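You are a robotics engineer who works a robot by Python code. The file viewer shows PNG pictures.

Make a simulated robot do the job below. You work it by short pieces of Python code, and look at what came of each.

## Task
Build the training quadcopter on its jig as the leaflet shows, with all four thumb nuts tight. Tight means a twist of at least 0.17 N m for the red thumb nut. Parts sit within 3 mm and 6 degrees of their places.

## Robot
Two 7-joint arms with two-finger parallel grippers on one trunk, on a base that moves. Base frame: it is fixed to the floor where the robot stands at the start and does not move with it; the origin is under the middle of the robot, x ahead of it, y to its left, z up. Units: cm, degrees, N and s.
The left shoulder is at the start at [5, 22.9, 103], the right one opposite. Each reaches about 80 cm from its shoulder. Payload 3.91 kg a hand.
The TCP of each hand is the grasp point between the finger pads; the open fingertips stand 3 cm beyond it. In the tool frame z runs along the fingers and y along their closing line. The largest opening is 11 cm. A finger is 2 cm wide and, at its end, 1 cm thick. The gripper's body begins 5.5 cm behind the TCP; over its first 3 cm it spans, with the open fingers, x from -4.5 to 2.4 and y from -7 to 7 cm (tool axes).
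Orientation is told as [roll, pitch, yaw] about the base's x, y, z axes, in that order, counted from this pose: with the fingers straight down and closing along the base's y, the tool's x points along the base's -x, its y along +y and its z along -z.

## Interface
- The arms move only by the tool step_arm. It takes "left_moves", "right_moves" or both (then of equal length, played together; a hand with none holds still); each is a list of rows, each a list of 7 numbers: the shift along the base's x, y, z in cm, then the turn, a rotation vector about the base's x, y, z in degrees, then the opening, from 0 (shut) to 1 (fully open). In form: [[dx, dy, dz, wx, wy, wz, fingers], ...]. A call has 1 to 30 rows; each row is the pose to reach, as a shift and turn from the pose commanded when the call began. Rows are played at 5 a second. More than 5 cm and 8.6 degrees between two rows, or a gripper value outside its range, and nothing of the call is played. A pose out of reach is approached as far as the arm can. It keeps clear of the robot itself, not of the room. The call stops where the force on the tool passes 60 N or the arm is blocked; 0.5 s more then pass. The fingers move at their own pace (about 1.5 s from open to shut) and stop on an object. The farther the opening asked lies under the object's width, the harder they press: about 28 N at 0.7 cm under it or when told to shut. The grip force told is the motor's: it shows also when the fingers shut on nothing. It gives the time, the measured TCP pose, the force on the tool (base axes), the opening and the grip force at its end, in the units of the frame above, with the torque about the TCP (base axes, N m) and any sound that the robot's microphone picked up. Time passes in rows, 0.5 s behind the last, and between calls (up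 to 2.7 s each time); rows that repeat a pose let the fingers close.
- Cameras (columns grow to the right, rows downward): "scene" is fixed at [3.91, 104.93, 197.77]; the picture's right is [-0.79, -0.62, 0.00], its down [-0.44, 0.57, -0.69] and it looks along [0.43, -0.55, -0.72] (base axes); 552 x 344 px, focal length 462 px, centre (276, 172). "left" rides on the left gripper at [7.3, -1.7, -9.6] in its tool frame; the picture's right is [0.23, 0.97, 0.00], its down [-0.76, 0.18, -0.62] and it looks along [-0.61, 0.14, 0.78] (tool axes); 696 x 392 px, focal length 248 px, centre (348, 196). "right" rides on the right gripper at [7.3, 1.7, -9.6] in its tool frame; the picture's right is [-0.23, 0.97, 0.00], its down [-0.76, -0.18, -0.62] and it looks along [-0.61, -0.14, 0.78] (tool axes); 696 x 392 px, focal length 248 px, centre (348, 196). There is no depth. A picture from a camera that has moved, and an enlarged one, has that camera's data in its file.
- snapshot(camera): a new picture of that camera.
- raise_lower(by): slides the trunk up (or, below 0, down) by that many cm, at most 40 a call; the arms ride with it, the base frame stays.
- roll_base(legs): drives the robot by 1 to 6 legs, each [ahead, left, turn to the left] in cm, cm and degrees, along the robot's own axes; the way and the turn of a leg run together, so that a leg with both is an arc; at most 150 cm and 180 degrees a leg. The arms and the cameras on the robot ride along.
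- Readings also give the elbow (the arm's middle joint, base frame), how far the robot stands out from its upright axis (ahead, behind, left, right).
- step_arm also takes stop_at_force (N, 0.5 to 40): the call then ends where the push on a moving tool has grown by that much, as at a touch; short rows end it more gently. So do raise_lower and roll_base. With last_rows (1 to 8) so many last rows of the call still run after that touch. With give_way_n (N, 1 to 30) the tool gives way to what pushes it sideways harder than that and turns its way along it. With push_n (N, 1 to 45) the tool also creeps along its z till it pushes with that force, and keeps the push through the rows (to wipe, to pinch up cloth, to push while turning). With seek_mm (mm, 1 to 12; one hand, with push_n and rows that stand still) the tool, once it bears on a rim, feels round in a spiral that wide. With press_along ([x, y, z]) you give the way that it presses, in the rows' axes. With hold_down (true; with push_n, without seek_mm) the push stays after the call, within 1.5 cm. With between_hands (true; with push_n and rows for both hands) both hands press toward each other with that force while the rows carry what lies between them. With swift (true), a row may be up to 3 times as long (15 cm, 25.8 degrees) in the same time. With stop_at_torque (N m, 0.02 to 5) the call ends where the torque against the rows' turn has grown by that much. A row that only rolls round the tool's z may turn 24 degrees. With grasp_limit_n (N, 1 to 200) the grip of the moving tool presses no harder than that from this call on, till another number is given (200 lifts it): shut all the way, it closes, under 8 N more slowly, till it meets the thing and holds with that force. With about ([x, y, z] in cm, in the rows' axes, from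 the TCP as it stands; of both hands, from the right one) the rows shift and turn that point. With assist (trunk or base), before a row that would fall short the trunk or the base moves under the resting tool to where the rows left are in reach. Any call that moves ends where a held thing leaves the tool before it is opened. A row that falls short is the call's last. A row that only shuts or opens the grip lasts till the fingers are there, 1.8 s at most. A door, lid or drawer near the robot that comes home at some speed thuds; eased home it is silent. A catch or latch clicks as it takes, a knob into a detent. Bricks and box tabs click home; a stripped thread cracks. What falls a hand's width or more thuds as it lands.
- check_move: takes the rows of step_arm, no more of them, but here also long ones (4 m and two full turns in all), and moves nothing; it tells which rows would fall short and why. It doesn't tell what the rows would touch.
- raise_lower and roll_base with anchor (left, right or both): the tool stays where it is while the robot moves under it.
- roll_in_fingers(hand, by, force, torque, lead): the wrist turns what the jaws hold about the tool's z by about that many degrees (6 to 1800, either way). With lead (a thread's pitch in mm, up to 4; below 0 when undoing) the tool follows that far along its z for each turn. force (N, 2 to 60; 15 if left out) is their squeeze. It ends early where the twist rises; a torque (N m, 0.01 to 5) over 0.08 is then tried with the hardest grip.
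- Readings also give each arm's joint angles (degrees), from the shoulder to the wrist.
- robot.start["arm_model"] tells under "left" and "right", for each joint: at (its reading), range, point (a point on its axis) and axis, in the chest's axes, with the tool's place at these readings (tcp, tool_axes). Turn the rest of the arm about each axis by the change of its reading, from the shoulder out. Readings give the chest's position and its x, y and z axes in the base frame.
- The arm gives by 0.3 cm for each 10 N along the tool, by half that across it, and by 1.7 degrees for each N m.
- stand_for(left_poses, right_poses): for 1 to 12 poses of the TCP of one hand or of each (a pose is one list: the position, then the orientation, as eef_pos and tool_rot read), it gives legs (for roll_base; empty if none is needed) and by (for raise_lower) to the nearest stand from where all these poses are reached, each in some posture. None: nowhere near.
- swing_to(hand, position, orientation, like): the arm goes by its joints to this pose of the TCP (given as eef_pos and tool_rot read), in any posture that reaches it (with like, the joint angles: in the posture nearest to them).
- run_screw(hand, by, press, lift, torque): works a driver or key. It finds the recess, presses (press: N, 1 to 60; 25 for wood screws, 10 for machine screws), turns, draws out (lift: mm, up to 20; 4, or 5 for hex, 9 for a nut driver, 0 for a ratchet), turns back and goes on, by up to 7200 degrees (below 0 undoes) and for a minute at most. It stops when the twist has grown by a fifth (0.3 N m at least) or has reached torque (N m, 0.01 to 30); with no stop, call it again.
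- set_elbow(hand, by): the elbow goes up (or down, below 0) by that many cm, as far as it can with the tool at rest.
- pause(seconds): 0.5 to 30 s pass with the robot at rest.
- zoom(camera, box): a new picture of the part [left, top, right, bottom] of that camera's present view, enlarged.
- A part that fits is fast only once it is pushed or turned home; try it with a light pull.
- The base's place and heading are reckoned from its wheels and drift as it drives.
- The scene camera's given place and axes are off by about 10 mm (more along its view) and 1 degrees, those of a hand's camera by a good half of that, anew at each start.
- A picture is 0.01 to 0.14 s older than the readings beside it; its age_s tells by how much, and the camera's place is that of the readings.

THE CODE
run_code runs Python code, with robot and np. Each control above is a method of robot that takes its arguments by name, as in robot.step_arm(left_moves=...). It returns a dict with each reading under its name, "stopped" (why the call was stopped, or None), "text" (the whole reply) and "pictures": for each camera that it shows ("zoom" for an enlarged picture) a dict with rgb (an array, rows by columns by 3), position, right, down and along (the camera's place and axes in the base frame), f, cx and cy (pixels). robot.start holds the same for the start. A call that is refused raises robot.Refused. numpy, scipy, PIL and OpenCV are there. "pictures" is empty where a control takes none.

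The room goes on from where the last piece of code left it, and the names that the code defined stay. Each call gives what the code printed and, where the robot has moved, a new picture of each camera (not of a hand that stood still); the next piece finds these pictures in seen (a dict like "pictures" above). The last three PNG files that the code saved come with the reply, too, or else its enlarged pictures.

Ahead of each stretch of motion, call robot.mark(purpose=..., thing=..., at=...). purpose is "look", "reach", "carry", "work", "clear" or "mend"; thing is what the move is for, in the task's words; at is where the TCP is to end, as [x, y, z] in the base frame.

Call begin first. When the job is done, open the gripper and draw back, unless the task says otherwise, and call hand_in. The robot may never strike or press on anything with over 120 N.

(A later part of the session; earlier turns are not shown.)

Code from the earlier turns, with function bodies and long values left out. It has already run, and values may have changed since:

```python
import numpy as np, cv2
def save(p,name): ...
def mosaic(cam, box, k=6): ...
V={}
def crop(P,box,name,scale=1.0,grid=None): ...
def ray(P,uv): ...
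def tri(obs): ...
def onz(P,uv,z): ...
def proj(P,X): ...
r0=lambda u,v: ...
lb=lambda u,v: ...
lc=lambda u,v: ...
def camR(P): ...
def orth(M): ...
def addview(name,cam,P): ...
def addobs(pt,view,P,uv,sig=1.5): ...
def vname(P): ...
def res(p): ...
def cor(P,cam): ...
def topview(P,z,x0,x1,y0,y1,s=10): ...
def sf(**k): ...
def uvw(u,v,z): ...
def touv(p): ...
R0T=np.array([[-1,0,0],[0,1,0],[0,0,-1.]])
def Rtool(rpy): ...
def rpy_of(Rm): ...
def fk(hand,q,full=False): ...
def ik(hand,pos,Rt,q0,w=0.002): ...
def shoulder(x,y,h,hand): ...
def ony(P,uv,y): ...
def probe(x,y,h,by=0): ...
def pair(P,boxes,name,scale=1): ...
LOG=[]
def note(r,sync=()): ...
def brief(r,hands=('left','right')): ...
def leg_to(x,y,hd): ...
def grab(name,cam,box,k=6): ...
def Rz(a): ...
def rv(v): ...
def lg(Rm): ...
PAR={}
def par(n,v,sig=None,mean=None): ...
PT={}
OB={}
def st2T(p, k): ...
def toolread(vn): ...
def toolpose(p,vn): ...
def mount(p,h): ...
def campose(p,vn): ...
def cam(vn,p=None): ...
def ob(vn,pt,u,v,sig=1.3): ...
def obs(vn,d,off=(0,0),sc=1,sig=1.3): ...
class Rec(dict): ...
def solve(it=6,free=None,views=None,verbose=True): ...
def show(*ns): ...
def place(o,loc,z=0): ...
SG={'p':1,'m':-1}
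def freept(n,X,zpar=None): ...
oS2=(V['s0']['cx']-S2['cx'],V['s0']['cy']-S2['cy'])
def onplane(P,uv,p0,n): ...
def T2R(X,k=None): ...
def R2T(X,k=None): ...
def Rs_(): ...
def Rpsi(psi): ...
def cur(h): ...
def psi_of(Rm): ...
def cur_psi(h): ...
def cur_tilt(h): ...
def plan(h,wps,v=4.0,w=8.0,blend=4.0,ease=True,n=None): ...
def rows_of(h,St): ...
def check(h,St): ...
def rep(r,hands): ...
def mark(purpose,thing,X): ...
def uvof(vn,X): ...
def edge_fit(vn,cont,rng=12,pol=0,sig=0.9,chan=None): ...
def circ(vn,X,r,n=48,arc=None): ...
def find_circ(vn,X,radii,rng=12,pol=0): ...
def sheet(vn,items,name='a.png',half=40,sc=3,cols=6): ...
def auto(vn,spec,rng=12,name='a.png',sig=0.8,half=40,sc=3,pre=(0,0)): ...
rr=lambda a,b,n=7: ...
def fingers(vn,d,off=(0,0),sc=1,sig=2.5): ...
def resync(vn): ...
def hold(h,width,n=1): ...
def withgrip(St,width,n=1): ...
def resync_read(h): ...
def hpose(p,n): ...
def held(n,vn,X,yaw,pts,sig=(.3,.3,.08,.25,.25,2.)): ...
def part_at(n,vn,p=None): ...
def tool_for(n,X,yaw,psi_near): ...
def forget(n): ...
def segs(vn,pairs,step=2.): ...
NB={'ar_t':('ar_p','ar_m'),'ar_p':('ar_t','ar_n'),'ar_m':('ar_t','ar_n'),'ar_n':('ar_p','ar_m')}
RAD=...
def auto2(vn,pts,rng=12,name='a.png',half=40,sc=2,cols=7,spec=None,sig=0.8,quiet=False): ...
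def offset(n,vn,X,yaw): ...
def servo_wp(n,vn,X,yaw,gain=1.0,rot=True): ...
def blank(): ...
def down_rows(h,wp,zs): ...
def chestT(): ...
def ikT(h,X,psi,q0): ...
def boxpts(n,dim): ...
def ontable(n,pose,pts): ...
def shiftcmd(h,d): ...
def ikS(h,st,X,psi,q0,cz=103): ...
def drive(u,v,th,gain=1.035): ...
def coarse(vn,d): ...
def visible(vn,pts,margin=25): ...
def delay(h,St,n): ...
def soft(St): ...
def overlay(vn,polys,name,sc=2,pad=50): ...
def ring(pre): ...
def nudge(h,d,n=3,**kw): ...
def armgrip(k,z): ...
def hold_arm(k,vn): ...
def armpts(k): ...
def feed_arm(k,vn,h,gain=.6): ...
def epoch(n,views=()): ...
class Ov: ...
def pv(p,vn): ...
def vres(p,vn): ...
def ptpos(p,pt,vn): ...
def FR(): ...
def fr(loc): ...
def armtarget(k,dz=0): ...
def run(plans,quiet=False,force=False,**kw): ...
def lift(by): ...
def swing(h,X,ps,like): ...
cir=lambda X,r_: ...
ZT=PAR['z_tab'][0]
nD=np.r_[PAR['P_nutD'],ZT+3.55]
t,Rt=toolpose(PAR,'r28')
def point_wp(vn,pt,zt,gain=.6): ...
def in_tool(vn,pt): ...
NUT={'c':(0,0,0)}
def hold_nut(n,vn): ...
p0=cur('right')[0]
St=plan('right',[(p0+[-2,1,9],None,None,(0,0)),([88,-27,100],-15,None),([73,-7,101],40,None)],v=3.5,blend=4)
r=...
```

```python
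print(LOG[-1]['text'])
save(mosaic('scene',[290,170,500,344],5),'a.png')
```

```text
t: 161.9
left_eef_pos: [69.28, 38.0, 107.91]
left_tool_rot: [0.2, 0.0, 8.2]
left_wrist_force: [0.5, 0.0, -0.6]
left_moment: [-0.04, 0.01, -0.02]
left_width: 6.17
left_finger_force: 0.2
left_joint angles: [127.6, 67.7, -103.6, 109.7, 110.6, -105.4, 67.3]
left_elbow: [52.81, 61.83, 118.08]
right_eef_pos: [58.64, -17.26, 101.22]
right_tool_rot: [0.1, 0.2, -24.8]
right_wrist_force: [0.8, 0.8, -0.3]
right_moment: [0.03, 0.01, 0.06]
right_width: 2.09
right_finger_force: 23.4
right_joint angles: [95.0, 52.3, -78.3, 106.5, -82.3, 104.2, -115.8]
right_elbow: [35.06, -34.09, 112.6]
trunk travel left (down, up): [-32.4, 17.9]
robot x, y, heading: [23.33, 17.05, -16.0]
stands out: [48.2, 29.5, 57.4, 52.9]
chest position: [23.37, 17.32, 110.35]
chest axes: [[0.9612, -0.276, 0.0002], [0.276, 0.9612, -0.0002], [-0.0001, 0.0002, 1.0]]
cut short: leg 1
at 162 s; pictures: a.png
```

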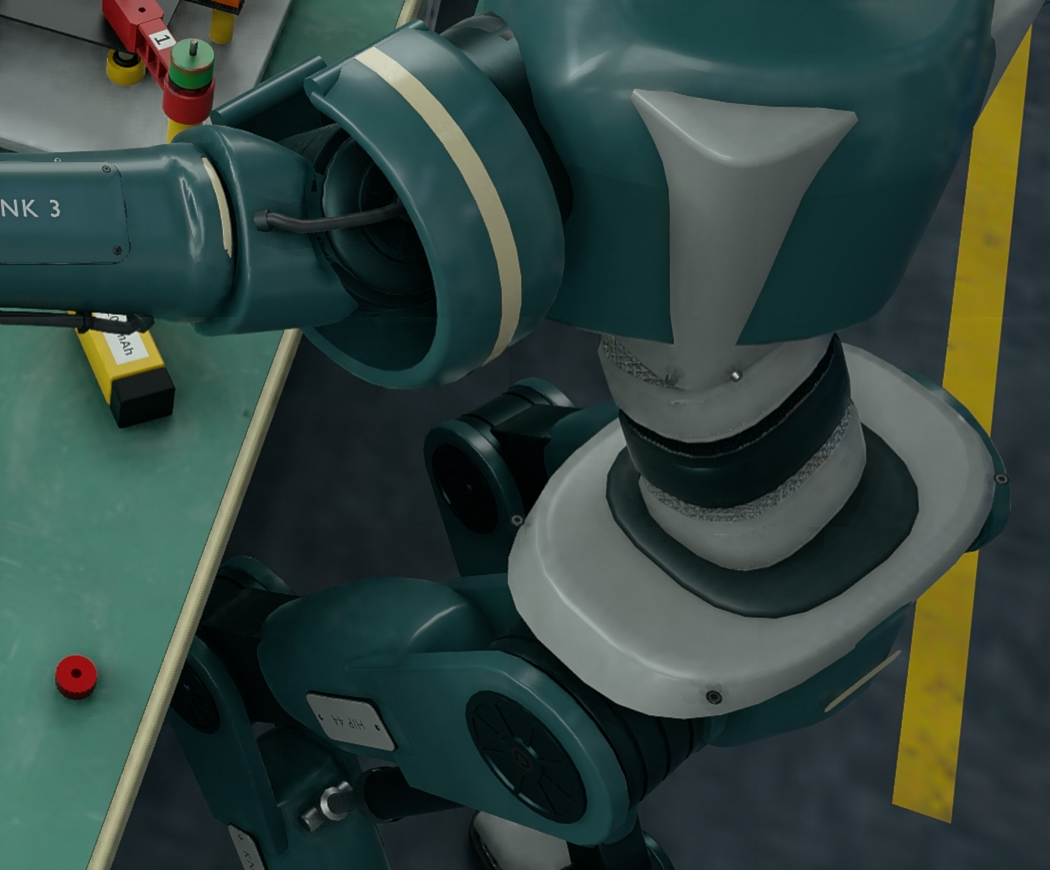

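```python
epoch('b')
grab('l15','left',[0,0,520,250]);grab('r31','right',[330,0,696,260])
coarse('l15',dict(nutB=(381,119),nutC=(50,166),stud_pp=(131,50),stud_pm=(11,41)));coarse('r31',dict(nutC=(569,240),prop1=(428,175),tb_mp=(371,98),tb_pp=(496,194)))
solve(5,free=['st4'],views=['l15','r31']);OB['l15']={};OB['r31']={}
auto2('l15',['nutB','nutC','stud_pp','stud_pm'],rng=12,name='a.png');auto2('r31',['nutC','prop1','prop4','T:nutD_c'],rng=12,name='b.png')
solve(5);show('st4','df_b');print(chestT()[0],lg(chestT()[1]))
Z=V['l11'];
crop(V['s0'],[oS2[0]+40,oS2[1]+90,oS2[0]+460,oS2[1]+410],'c.png',3)
```

```text
l15 4 rms 0.82 []
r31 4 rms 0.80 []
nutB r0.29 s10 [1.3,-1.2] | nutC r0.29 s14 [4.4,6.8] | stud_pp r0.15 s17 [-3.4,8.8] | stud_pm r0.15 s15 [-3.8,7.2]
nutC r0.29 s16 [9.6,-1.6] | prop1 r0.28 s18 [4.7,-0.6] | prop4 r0.28 s19 [5.2,0.1] | T:nutD_c r0.29 s17 [-0.0,0.1]
r30 1 rms 0.05 []
l15 4 rms 0.21 []
r31 4 rms 0.20 []
st4 [-1.184, -0.296, -0.721] +- [0.063, 0.084, 0.081]
df_b [0.017, -0.021, -0.33] +- [0.019, 0.025, 0.079]
[ 26.09  10.07 110.35] [ -0.01  -0.01 -33.14]
at 162 s; pictures: a.png, b.png, c.png
```

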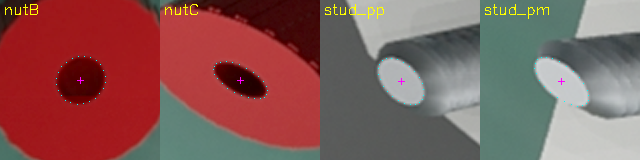

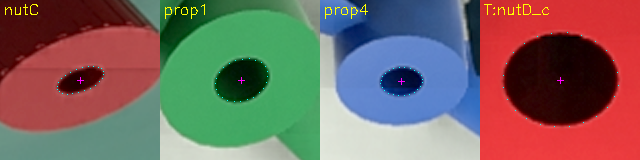

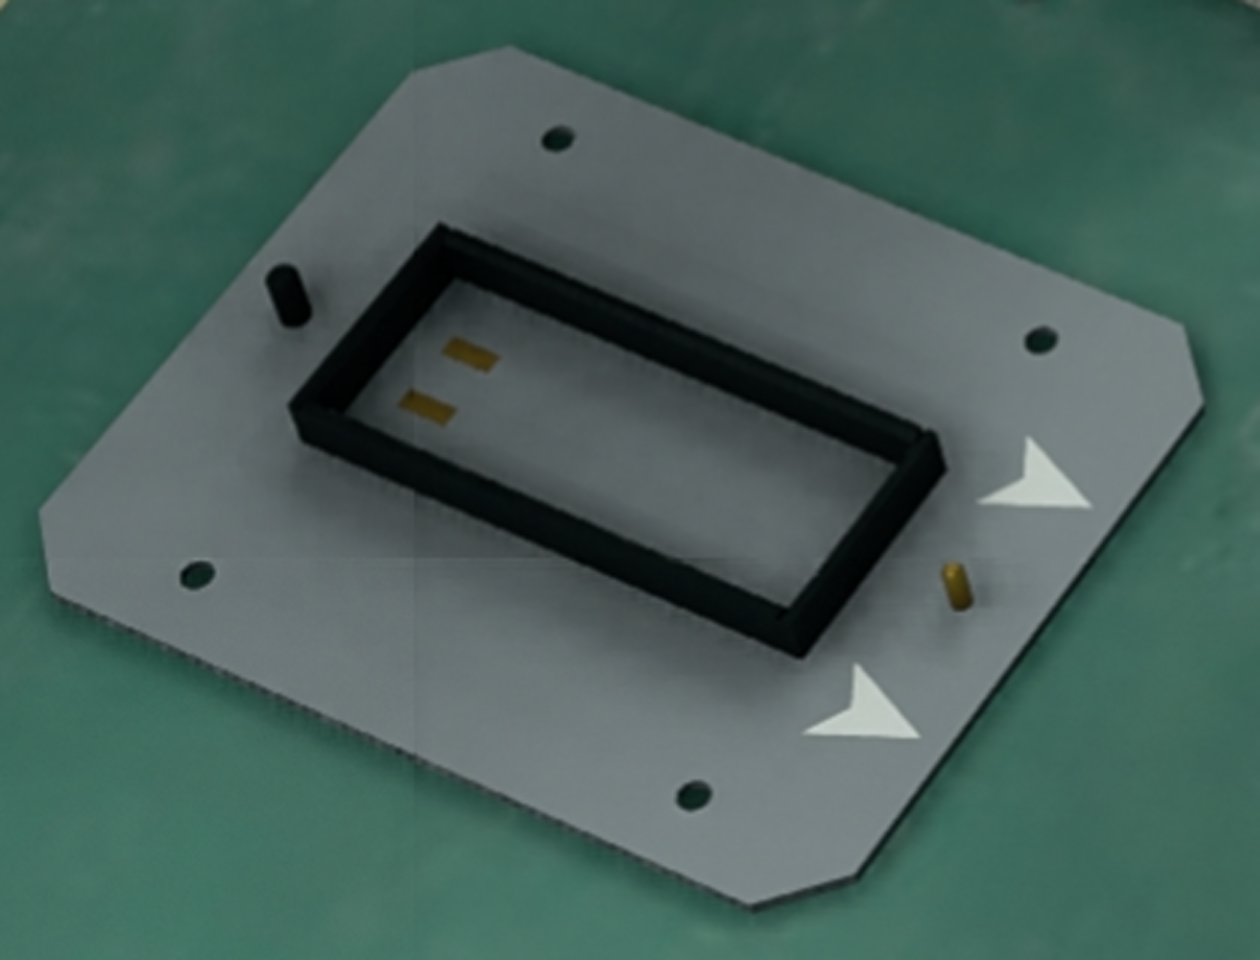

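```python
par('tarrow',[7.2,5.5,.75,5.9,2.5]);par('tray',[4.9,1.95,.8,0.]);par('gpin',[6.4,1.3]);par('apin',[-6.3,1.0]);par('z_top',ZT+.25)
TOP={}
for a in 'pm':
    for b in 'pm':
        TOP[f'h{a}{b}']=lambda p,su=SG[a],sv=SG[b]:(su*p['stud'][0],sv*p['stud'][0],0)
        TOP[f't{a}{b}']=lambda p,su=SG[a],sv=SG[b]:(p['tray'][3]+su*p['tray'][0],sv*p['tray'][1],p['tray'][2])
        TOP[f'b{a}{b}']=lambda p,su=SG[a],sv=SG[b]:(p['tray'][3]+su*p['tray'][0],sv*p['tray'][1],0)
for b in 'pm':
    s_=SG[b]
    TOP[f'a{b}t']=lambda p,s_=s_:(-p['tarrow'][0],s_*p['tarrow'][4],0);TOP[f'a{b}n']=lambda p,s_=s_:(-p['tarrow'][3],s_*p['tarrow'][4],0)
    TOP[f'a{b}p']=lambda p,s_=s_:(-p['tarrow'][1],s_*p['tarrow'][4]+p['tarrow'][2],0);TOP[f'a{b}m']=lambda p,s_=s_:(-p['tarrow'][1],s_*p['tarrow'][4]-p['tarrow'][2],0)
    for pre in('top_','T:top_','tp_'):
        NB.update({f'{pre}a{b}t':(f'{pre}a{b}p',f'{pre}a{b}m'),f'{pre}a{b}n':(f'{pre}a{b}p',f'{pre}a{b}m'),f'{pre}a{b}p':(f'{pre}a{b}t',f'{pre}a{b}n'),f'{pre}a{b}m':(f'{pre}a{b}t',f'{pre}a{b}n')})
TOP['g']=lambda p:(p['gpin'][0],0,p['gpin'][1]);TOP['n']=lambda p:(p['apin'][0],0,p['apin'][1])
par('top',[99.7,38,-3.3])
for k,f in TOP.items(): PT['top_'+k]=lambda p,f=f:place(p['top'],f(p),p['z_top'][0])
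obs('s0',dict(top_hpm=(558,139),top_hmm=(1041,340),top_hmp=(694,796),top_hpp=(197,575),top_amt=(1093,508),top_amm=(1028,435),top_amp=(975,503),top_amn=(1025,478),top_apt=(921,738),top_apm=(855,662),top_app=(802,734),top_apn=(853,707),
   top_tpm=(440,222),top_tmm=(933,429),top_tpp=(289,404),top_bmp=(801,659),top_bpp=(302,440),top_bmm=(947,468),top_g=(282,273),top_n=(952,567)),(oS2[0]+40,oS2[1]+90),3,1.0)
obs('r1',dict(top_hmm=(163,1211),top_hmp=(332,1268),top_hpm=(46,1334),top_n=(281,1233)),(2400,50),.9,1.5)
solve(6);show('top','z_top','tarrow','tray','gpin','apin')
tp=PAR['top'].copy();g=place(tp,(PAR['tray'][3],0,0),91)
St=soft(plan('left',[([85,37,103],tp[2],5.6,(0,0)),(g+[0,0,5],None,None),(g,None,None)],v=3.4,blend=5))
r=run({'left':St})
grab('l16','left',[150,0,560,250]);save(cv2.resize(V['l16']['rgb'],None,fx=.5,fy=.5,interpolation=cv2.INTER_AREA),'b.png')
```

```text
r30 1 rms 0.05 []
l15 4 rms 0.21 []
r31 4 rms 0.20 []
top [99.597, 37.974, -3.292] +- [0.08, 0.082, 0.141]
z_top [82.339] +- [0.048]
tarrow [7.718, 5.895, 0.766, 6.362, 2.503] +- [0.046, 0.037, 0.026, 0.046, 0.019]
tray [5.054, 2.087, 1.11, 0.012] +- [0.024, 0.022, 0.06, 0.037]
gpin [6.763, 1.213] +- [0.09, 0.121]
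apin [-6.812, 1.026] +- [0.057, 0.072]
t=165.6 stopped=None chest z 110.36
 left: T [99.73 37.69 90.81] psi -3.4 dpos [ 0.12 -0.28 -0.19] drot [ 0.08 -0.31 -0.13] F [ 0.15  0.48 -0.6 ] M [ 0.04 -0.02 -0.02] w 5.59 g 0.1
   q [100.1, 65.5, -111.2, 44.5, 101.3, -84.5, 7.5] elbow [ 69.79  41.16 112.18]
   left joints allow a turn about the tool's z of : [180.0, -160.0]
at 166 s; pictures: scene, left, b.png
```

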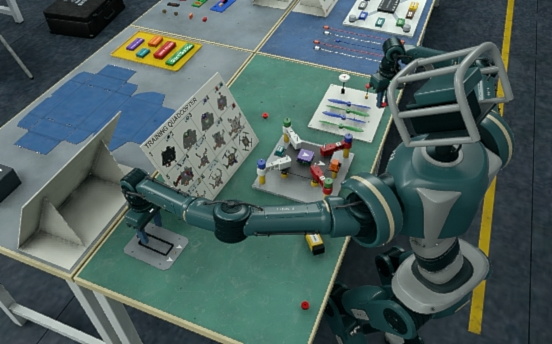

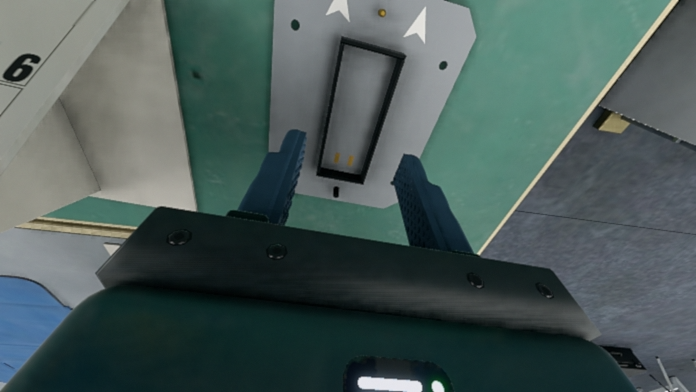

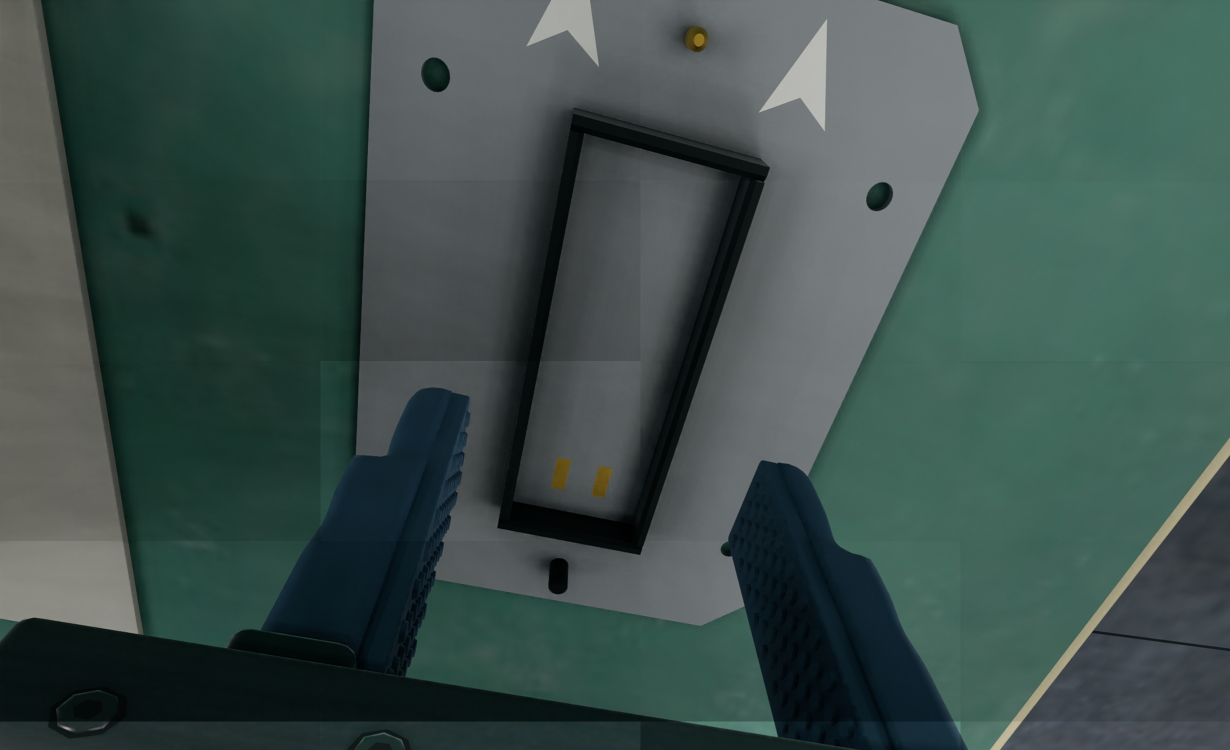

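```python
par('gold',[3.3,4.3,.3,.75])
for a in 'pm':
    for b,(s_,i) in {'A':(1,3),'B':(1,2),'C':(-1,2),'D':(-1,3)}.items():
        TOP[f'k{a}{b}']=lambda p,j=int(a=='p'),s_=s_,i=i:(p['gold'][j],s_*p['gold'][i],0)
        PT[f'top_k{a}{b}']=lambda p,f=TOP[f'k{a}{b}']:place(p['top'],f(p),p['z_top'][0])
        for pre in('top_','T:top_','tp_'): NB[f'{pre}k{a}{b}']=(f"{pre}k{'m' if a=='p' else 'p'}{b}",f"{pre}k{a}{dict(A='B',B='A',C='D',D='C')[b]}")
obs('l16',dict(top_tpm=(497,527),top_tpp=(640,555),top_tmp=(770,169),top_tmm=(572,114),top_bmm=(574,108),top_g=(558,588),top_n=(699,40),top_kmD=(556,457),top_kpD=(551,488),top_kmA=(612,468),top_kpA=(604,498),top_kmC=(571,460),top_kmB=(597,466)),(0,0),.5,2.5)
RAD['top_h']=(rr(.28,.36,5),1);RAD['top_n']=(rr(.08,.14,4),0)
auto2('l16',['top_hmm','top_hmp','top_apt','top_apm','top_app','top_apn','top_amm','top_amp','top_amn'],rng=25,name=None);solve(5,verbose=0)
auto2('l16',['top_hmm','top_hmp','top_apt','top_apm','top_app','top_apn','top_amm','top_amp','top_amn','top_n','top_kmA','top_kpA','top_kmD','top_kpD','top_kmB','top_kpC'],rng=6,cols=8);solve(5)
show('top','z_top','tarrow','tray','gpin','apin','gold');print(toolpose(PAR,'l16')[0]-cur('left')[0])
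```

```text
top_hmm r0.30 s15 [-8.5,-10.2] | top_hmp r0.30 s15 [-7.2,-9.5] | top_apt r0.00 s11 [-8.3,-9.0] | top_apm r0.00 s12 [-7.5,-9.3] | top_app r0.00 s11 [-8.0,-9.7] | top_apn r0.00 s12 [-7.8,-9.0] | top_amm r0.00 s11 [-8.1,-9.6] | top_amp r0.00 s12 [-8.4,-9.9] | top_amn r0.00 s12 [-8.3,-9.4]
top_hmm r0.30 s14 [-0.1,0.1] | top_hmp r0.30 s15 [-0.2,-0.4] | top_apt r0.00 s11 [0.1,-0.0] | top_apm r0.00 s12 [0.3,-0.2] | top_app r0.00 s11 [0.1,-0.3] | top_apn r0.00 s12 [0.1,-0.0] | top_amm r0.00 s12 [0.2,0.1] | top_amp r0.00 s12 [0.3,0.2] | top_amn r0.00 s12 [0.2,0.3] | top_n r0.10 s11 [-0.3,0.2] | top_kmA r0.00 s8 [-0.0,-0.0] | top_kpA r0.00 s8 [0.2,-0.9] | top_kmD r0.00 s7 [0.7,0.1] | top_kpD r0.00 s7 [0.9,-0.7] | top_kmB r0.00 s8 [2.3,0.4] | top_kpC r0.00 s8 [-1.6,-1.1]
l15 4 rms 0.19 []
r31 4 rms 0.19 []
l16 23 rms 0.22 []
top [99.578, 37.951, -3.296] +- [0.075, 0.08, 0.102]
z_top [82.324] +- [0.038]
tarrow [7.702, 5.889, 0.762, 6.35, 2.501] +- [0.01, 0.007, 0.004, 0.008, 0.004]
tray [5.071, 2.097, 1.115, -0.007] +- [0.017, 0.012, 0.048, 0.021]
gpin [6.758, 1.198] +- [0.078, 0.102]
apin [-6.8, 1.018] +- [0.009, 0.046]
gold [3.107, 4.099, 0.408, 0.793] +- [0.014, 0.016, 0.008, 0.006]
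[ 0.16 -0.21 -0.14]
at 166 s; pictures: a.png
```

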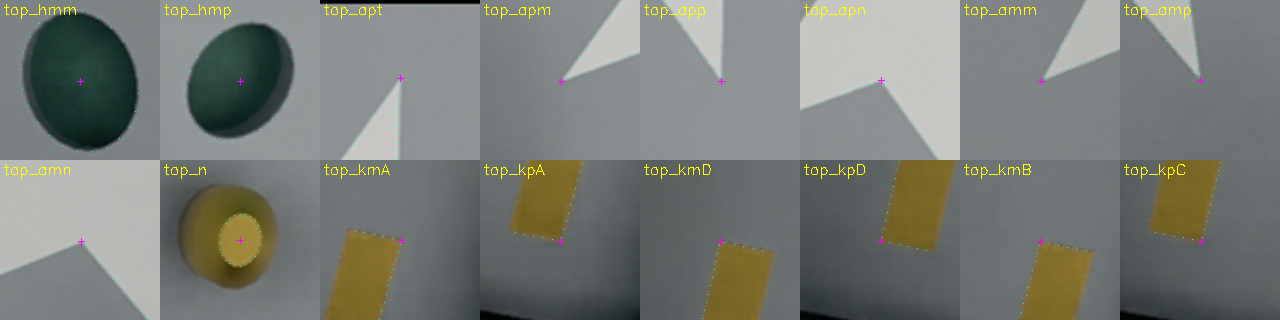

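```python
shiftcmd('left',[.1,-.12,-.08])
tp=PAR['top'].copy();g=place(tp,(0,0,0),PAR['z_top'][0]+3.17)
r=run({'left':plan('left',[(g+[0,0,2.5],tp[2],None,(0,0)),(g,None,None)],v=1.1,blend=1)},stop_at_force=6)
if not r['stopped']: r=run({'left':hold('left',3.3,2)})
grab('l17','left',[150,0,560,250]);save(cv2.resize(V['l17']['rgb'],None,fx=.4,fy=.4,interpolation=cv2.INTER_AREA),'b.png')
held('top','l17',np.r_[tp[:2],PAR['z_top']],tp[2],TOP,(.3,.3,.05,.2,.2,2));RAD['T:top_h']=([.3],1)
TK=['T:top_'+k for k in('hmm','hmp','apm','app','apn','kmA','kpA','kmD','kpD')]
auto2('l17',visible('l17',TK),rng=30,cols=9);solve(4);show('h_top');print(hpose(PAR,'top')[0],lg(part_at('top','l17')[1]))
```

```text
t=168.3 stopped=None chest z 110.32
 left: T [99.63 37.94 85.38] psi -3.4 dpos [ 0.05 -0.01 -0.11] drot [ 0.29 -0.22 -0.13] F [-0.37 -0.51 -0.3 ] M [-0.01  0.   -0.01] w 5.59 g 0.1
   q [93.9, 64.7, -114.1, 43.8, 106.0, -77.0, 6.7] elbow [ 70.48  40.75 110.63]
   left joints allow a turn about the tool's z of : [170.0, -160.0]
t=169.3 stopped=None chest z 110.32
 left: T [99.67 37.93 85.36] psi -3.5 dpos [ 0.09 -0.02 -0.13] drot [ 0.02  0.3  -0.23] F [-0.1   0.35 -0.2 ] M [-0.01 -0.04 -0.03] w 4.09 g 23.1
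   q [93.6, 64.2, -113.9, 42.6, 106.6, -77.6, 6.0] elbow [ 70.63  40.7  110.5 ]
   left_mean force : [0.45, 0.0, 0.2]
   right_mean force : [-0.18, 0.0, -0.1]
   left joints allow a turn about the tool's z of : [170.0, -160.0]
T:top_hmm r0.30 s13 [-3.9,-1.3] | T:top_hmp r0.30 s14 [-6.4,3.9] | T:top_apm r0.00 s12 [-3.7,3.1] | T:top_app r0.00 s11 [-4.7,3.5] | T:top_apn r0.00 s11 [-4.7,3.7] | T:top_kmA r0.00 s8 [-5.8,-0.1] | T:top_kpA r0.00 s8 [-6.0,0.3] | T:top_kmD r0.00 s8 [-6.1,-0.3] | T:top_kpD r0.00 s8 [-6.1,-0.2]
r31 4 rms 0.19 []
l16 23 rms 0.23 []
l17 9 rms 0.22 []
h_top [-0.02, -0.05, 0.004, 0.085, 0.017, 0.259] +- [0.014, 0.012, 0.022, 0.159, 0.104, 0.052]
[ 0.08 -0.02  3.17] [-0.09  0.02 -3.55]
at 169 s; pictures: scene, left, b.png, a.png
```

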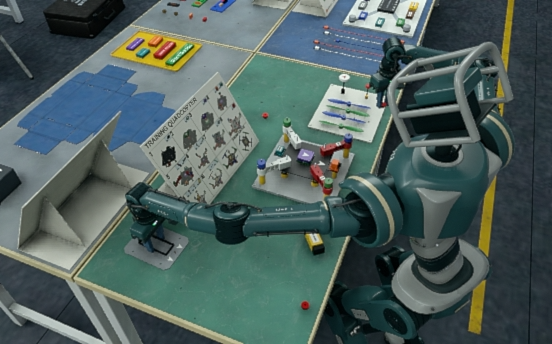

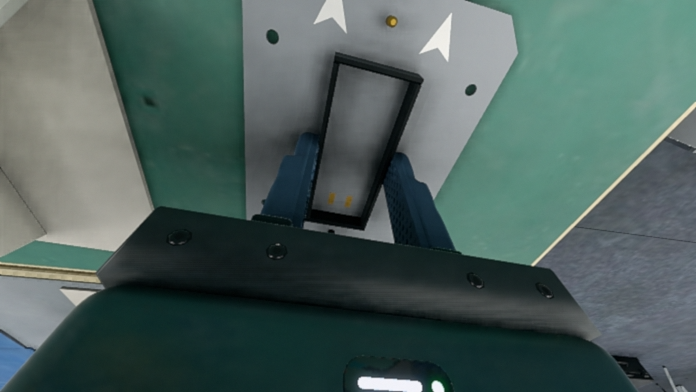

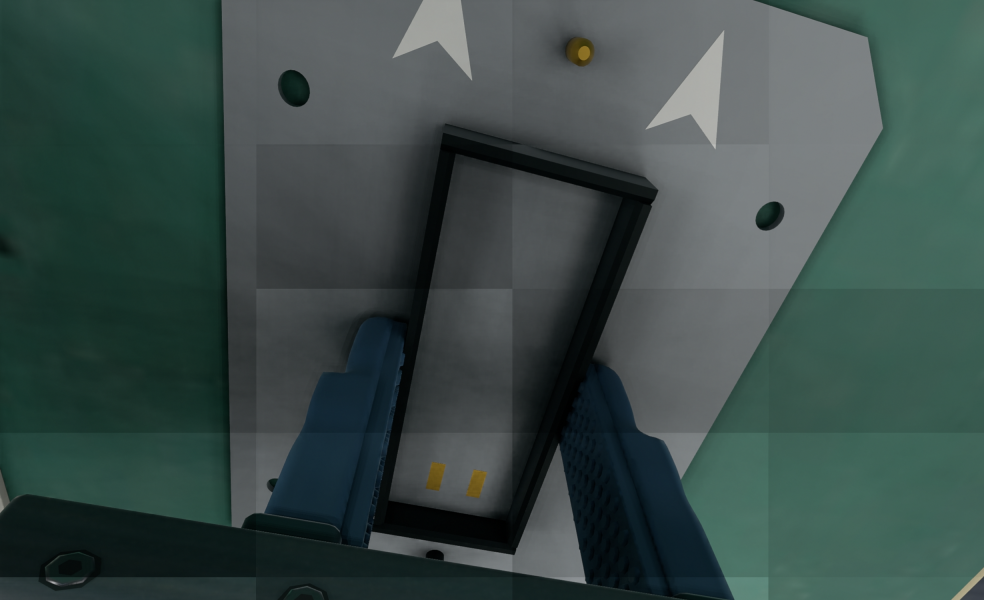

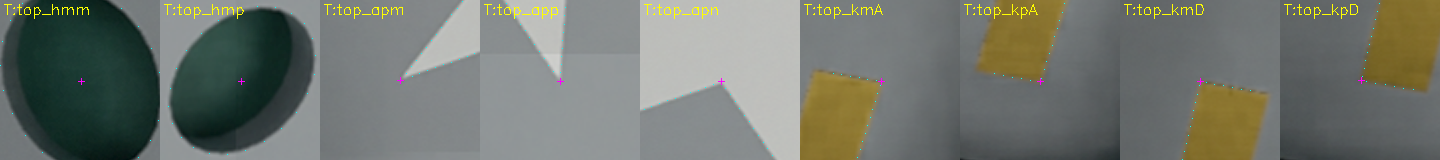

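```python
def toptarget(dz=0): return fr((0,0,2.9+dz)),FR()[2]
Xh,ps,tl=tool_for('top',*toptarget(1.9+.6),0);p0=cur('left')[0]
St=soft(plan('left',[(p0+[-1,0,7],None,None),([82,36,99.5],None,None),([71,8,99.7],None,None),(Xh+[0,0,3.1],ps,None,tl),(Xh,None,None)],v=3.2,blend=4))
print(len(St),Xh,ps,tl)
mark('carry','top plate (step 7)',Xh-[0,0,2.5])
r=run({'left':St})
grab('l18','left',[60,0,660,250]);save(cv2.resize(V['l18']['rgb'],None,fx=.45,fy=.45,interpolation=cv2.INTER_AREA),'b.png')
auto2('l18',visible('l18',TK[2:]),rng=12,cols=9)
```

```text
26 [68.69 -8.41 96.57] 0.051788353522416945 [0.09 0.28]
t=174.9 stopped=None chest z 110.3
 left: T [68.81 -8.58 96.48] psi -0.1 dpos [ 0.12 -0.17 -0.09] drot [ 0.11 -0.18 -0.18] F [-0.13  0.25 -0.7 ] M [-0.01  0.01  0.  ] w 4.09 g 23.2
   q [108.8, 25.7, -104.8, 96.0, 106.4, -82.2, 99.9] elbow [ 72.12  21.05 119.12]
   left joints allow a turn about the tool's z of : [270.0, -90.0]
T:top_apm r0.00 s13 [0.3,0.7] | T:top_app r0.00 s12 [0.3,0.8] | T:top_apn r0.00 s12 [0.2,0.8] | T:top_kmA r0.00 s8 [0.4,0.4] | T:top_kpA r0.00 s8 [0.4,0.2] | T:top_kmD r0.00 s8 [-0.6,0.1] | T:top_kpD r0.00 s7 [-0.5,-0.0]
at 175 s; pictures: scene, left, b.png, a.png
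```

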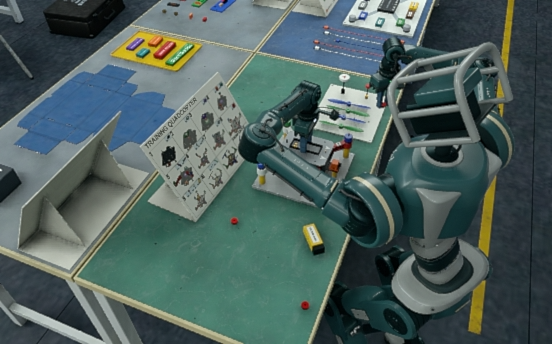

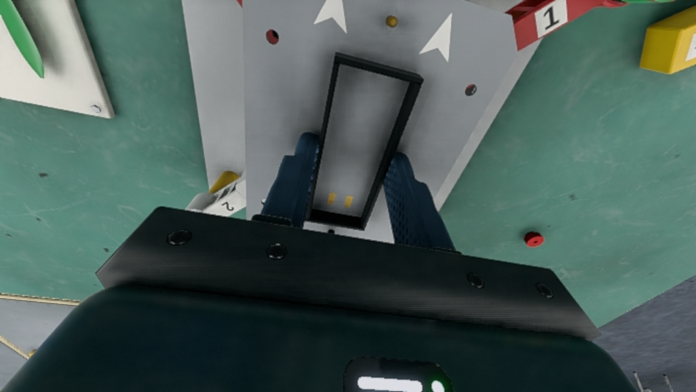

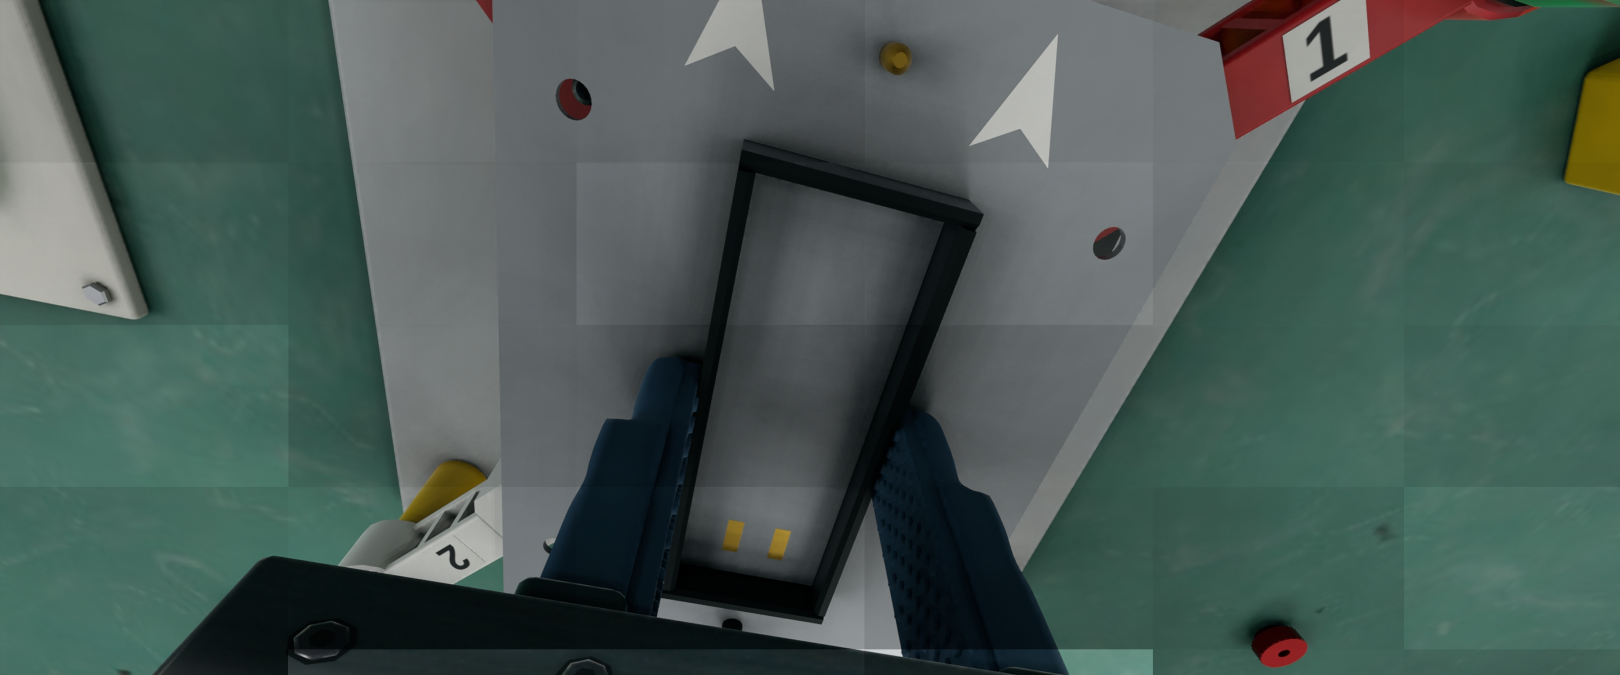

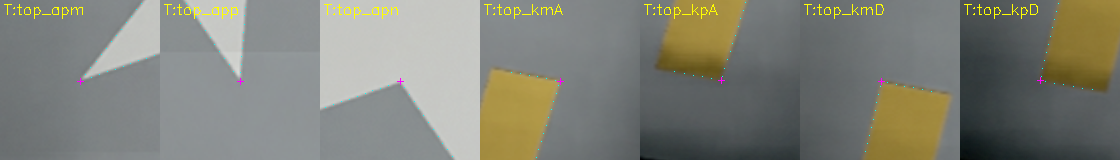

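```python
auto2('l18',['nutB'],rng=20,name=None)
ob('l18','tb_pp',95/.45,294/.45,2);solve(4)
d,a=offset('top','l18',*toptarget());print(toolpose(PAR,'l18')[0]-cur('left')[0])
def studsheet(vn,ks,name='a.png'):
    items=[]
    for k in ks:
        X=ptpos(PAR,'stud_'+k,vn)
        cont=np.vstack([circ(vn,X,.15,64)[0],circ(vn,X-[0,0,.12],.25,64)[0],circ(vn,X-[0,0,1.9],.3,64)[0]])
        items.append((k,uvof(vn,X),cont))
    items.append(('tb',uvof(vn,ptpos(PAR,'tb_pp',vn)),None))
    sheet(vn,items,name,80,3)
studsheet('l18',['mm','mp'])
```

```text
nutB r0.29 s13 [-1.9,0.7]
l16 23 rms 0.24 []
l17 9 rms 0.30 []
l18 9 rms 0.30 []
top minus target: [ 0.14 -0.1   2.4 ] rot [ 0.07 -0.08 -0.22]
[ 0.15 -0.11 -0.1 ]
at 175 s; pictures: a.png
```

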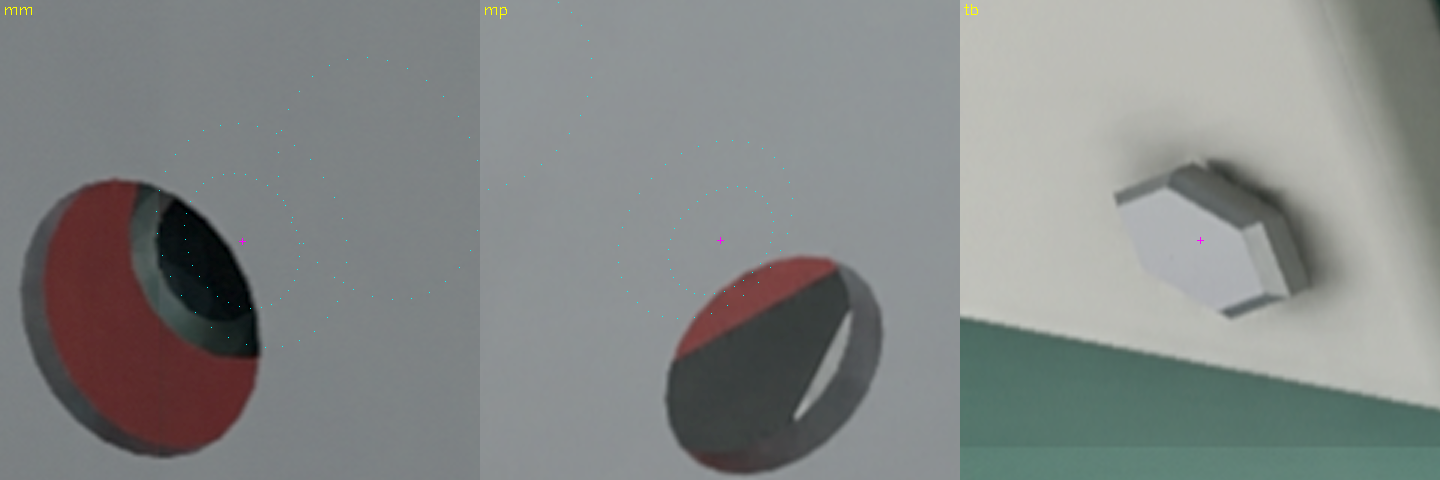

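```python
ob('l18','stud_mm',*(uvof('l18',ptpos(PAR,'stud_mm','l18'))+[-8.5,3.5]),1.2);solve(4)
d,a=offset('top','l18',*toptarget());show('df_b','v_l18')
X,y=toptarget(1.9+.17)
r=run({'left':plan('left',[servo_wp('top','l18',X,y,gain=.75)],n=2)})
grab('l19','left',[60,0,560,250])
auto2('l19',['nutB']+TK[2:5],rng=20,name=None);solve(4)
d,a=offset('top','l19',*toptarget());studsheet('l19',['mm','mp'])
```

```text
l16 23 rms 0.24 []
l17 9 rms 0.31 []
l18 10 rms 0.30 []
top minus target: [ 0.11 -0.04  2.4 ] rot [ 0.04 -0.1  -0.3 ]
df_b [0.026, -0.028, -0.315] +- [0.018, 0.023, 0.077]
v_l18 [-0.039, 0.024, -0.001, -0.012, -0.015, -0.025] +- [0.032, 0.032, 0.032, 0.054, 0.074, 0.05]
t=175.8 stopped=None chest z 110.3
 left: T [68.54 -8.2  96.14] psi -0.2 dpos [-0.05  0.15 -0.1 ] drot [ 0.14 -0.25 -0.51] F [-0.45  0.24 -1.2 ] M [-0.   -0.01  0.  ] w 4.09 g 23.0
   q [108.4, 25.7, -105.0, 96.5, 106.1, -81.9, 100.3] elbow [ 72.25  21.47 118.76]
   left joints allow a turn about the tool's z of : [270.0, -90.0]
nutB r0.29 s13 [7.6,2.4] | T:top_apm r0.00 s13 [0.2,0.3] | T:top_app r0.00 s12 [0.1,0.3] | T:top_apn r0.00 s12 [-0.0,0.5]
l17 9 rms 0.35 []
l18 10 rms 0.26 []
l19 4 rms 0.25 []
top minus target: [-0.08  0.08  2.05] rot [-0.02 -0.06 -0.41]
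at 176 s; pictures: scene, left, a.png
```

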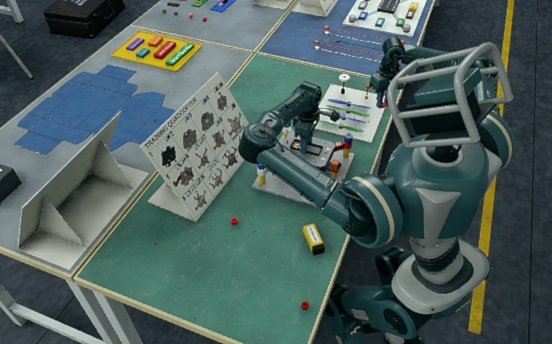

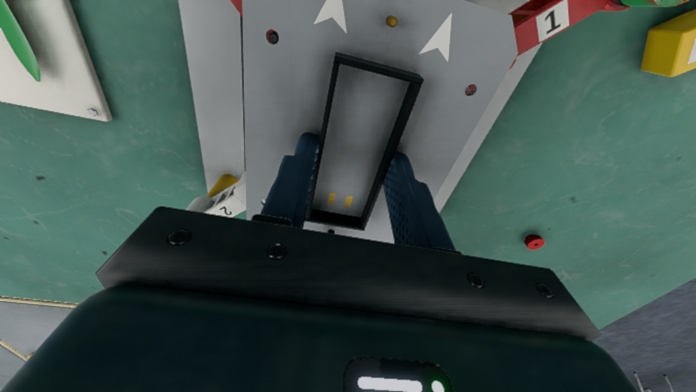

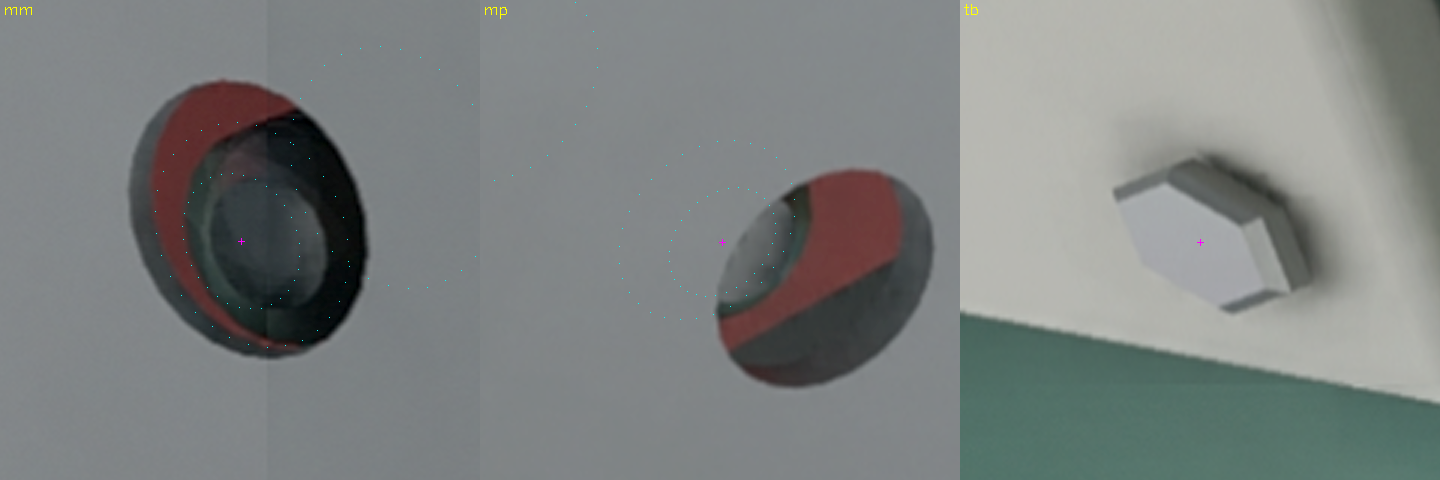

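```python
ob('l19','stud_mm',*(uvof('l19',ptpos(PAR,'stud_mm','l19'))+[9,.7]),1.);ob('l19','stud_mp',*(uvof('l19',ptpos(PAR,'stud_mp','l19'))+[6.5,1.7]),1.3);solve(4)
d,a=offset('top','l19',*toptarget())
X,y=toptarget(1.9+.12);wp=servo_wp('top','l19',X,y,gain=.7)
r=run({'left':down_rows('left',wp,[0,.1,.2,.3,.45,.7,1.1,1.5,1.8,1.95,2.08,2.18])},stop_at_force=7)
grab('l20','left',[60,0,560,250])
auto2('l20',['nutB']+TK[2:5],rng=20,name=None);solve(4,verbose=0)
auto2('l20',['stud_mm','stud_mp'],rng=20,half=70);solve(4)
d,a=offset('top','l20',*toptarget())
```

```text
l17 9 rms 0.35 []
l18 10 rms 0.27 []
l19 6 rms 0.19 []
top minus target: [-0.07  0.02  2.06] rot [-0.   -0.07 -0.35]
t=178.4 stopped=None chest z 110.42
 left: T [68.81 -8.42 94.03] psi 0.2 dpos [ 0.16 -0.02  0.01] drot [-0.06 -0.31 -0.35] F [ 0.57 -1.22  1.4 ] M [ 0.08  0.04 -0.02] w 4.09 g 23.3
   q [106.9, 25.6, -106.8, 97.0, 104.5, -79.2, 101.1] elbow [ 72.89  20.99 117.97]
   left joints allow a turn about the tool's z of : [270.0, -90.0]
nutB outside | T:top_apm r0.00 s12 [0.1,0.2] | T:top_app r0.00 s12 [0.1,0.3] | T:top_apn r0.00 s12 [-0.0,0.3]
stud_mm r0.15 s11 [-0.9,9.6] | stud_mp r0.15 s11 [-9.7,6.5]
l18 10 rms 0.25 []
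l19 6 rms 0.16 []
l20 5 rms 0.16 []
top minus target: [0.01 0.04 0.01] rot [-0.12 -0.04  0.14]
at 178 s; pictures: scene, left, a.png
```

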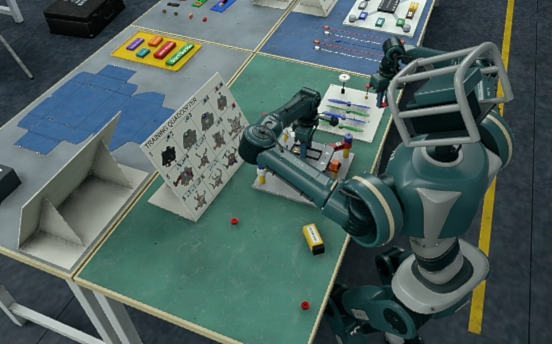

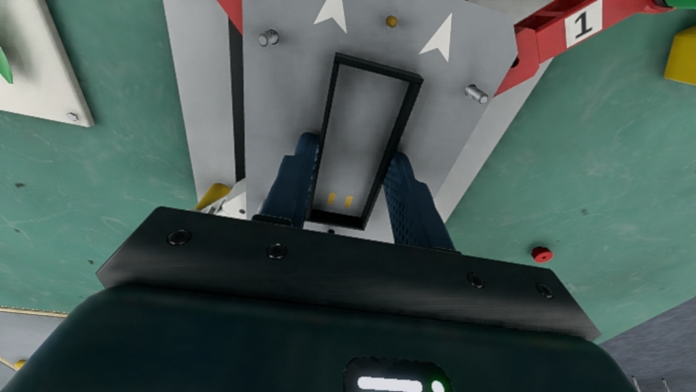

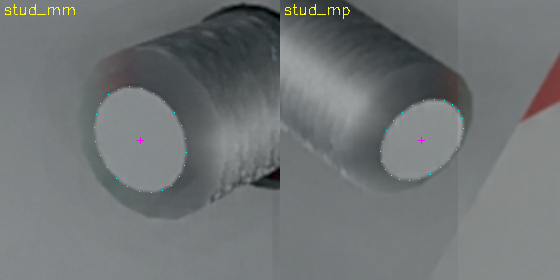

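```python
p_,B_=part_at('top','l20');par('tp',[p_[0],p_[1],lg(B_)[2]],[.05,.05,.4])
for k,f in TOP.items(): PT['tp_'+k]=lambda p,f=f:place(p['tp'],f(p),p['fz'][0]+2.9)
RAD['tp_n']=([.1],0)
p0=cur('left')[0];mark('clear','top plate (step 7)',p0+[0,0,6])
r=run({'left':hold('left',5.3,1)},quiet=True)
epoch('c')
nB=np.r_[PAR['P_nutB'],ZT+3.55]
StL=soft(plan('left',[(p0+[0,0,6],None,None,(0,0)),([76,13,100],10,4),(nB+[0,0,7],20,3.6),(nB+[0,0,1.5],None,None)],v=3.4,blend=3))
print(check('left',StL))
def studtop(k,dz=0): return fr((SG[k[0]]*PAR['stud'][0],SG[k[1]]*PAR['stud'][0],PAR['stud'][1]+dz))
def nut_tool(n,k,dz,ps):
    a,B=hpose(PAR,n);Rt=Rpsi(ps);return studtop(k,1.4+dz)-Rt@a
Xh=nut_tool('nutD','mm',.5,0)
StR=soft(plan('right',[(Xh+[-1,-2,4.2],-5,None,(0,0)),(Xh,0,None)],v=2.6,blend=3))
mark('carry','red thumb nut (step 8)',Xh-[0,0,.6])
r=run({'left':StL,'right':delay('right',StR,6)})
grab('r32','right',[200,60,600,270]);save(cv2.resize(V['r32']['rgb'],None,fx=.45,fy=.45,interpolation=cv2.INTER_AREA),'b.png')
```

```text
every row is in reach
t=183.5 stopped=None chest z 110.62
 left: T [81.52 21.38 86.9 ] psi 19.7 dpos [ 0.02  0.16 -0.17] drot [ 0.32  0.01 -0.34] F [-0.63 -0.01 -0.2 ] M [ 0.04 -0.01 -0.02] w 3.67 g 0.0
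   q [105.2, 76.6, -116.1, 107.6, 89.7, -78.5, 83.0] elbow [ 66.48  46.48 112.28]
 right: T [ 63.75 -13.41  96.6 ] psi -0.1 dpos [0.13 0.02 0.08] drot [-0.1   0.1  -0.14] F [ 0.23 -0.28  0.3 ] M [-0.02  0.01  0.01] w 2.09 g 23.2
   q [92.1, 12.2, -83.6, 89.1, -88.0, 97.0, -136.0] elbow [ 40.99 -32.75 112.15]
   left joints allow a turn about the tool's z of : [250.0, -80.0]
   right joints allow a turn about the tool's z of : [310.0, -30.0]
at 184 s; pictures: scene, right, left, b.png
```

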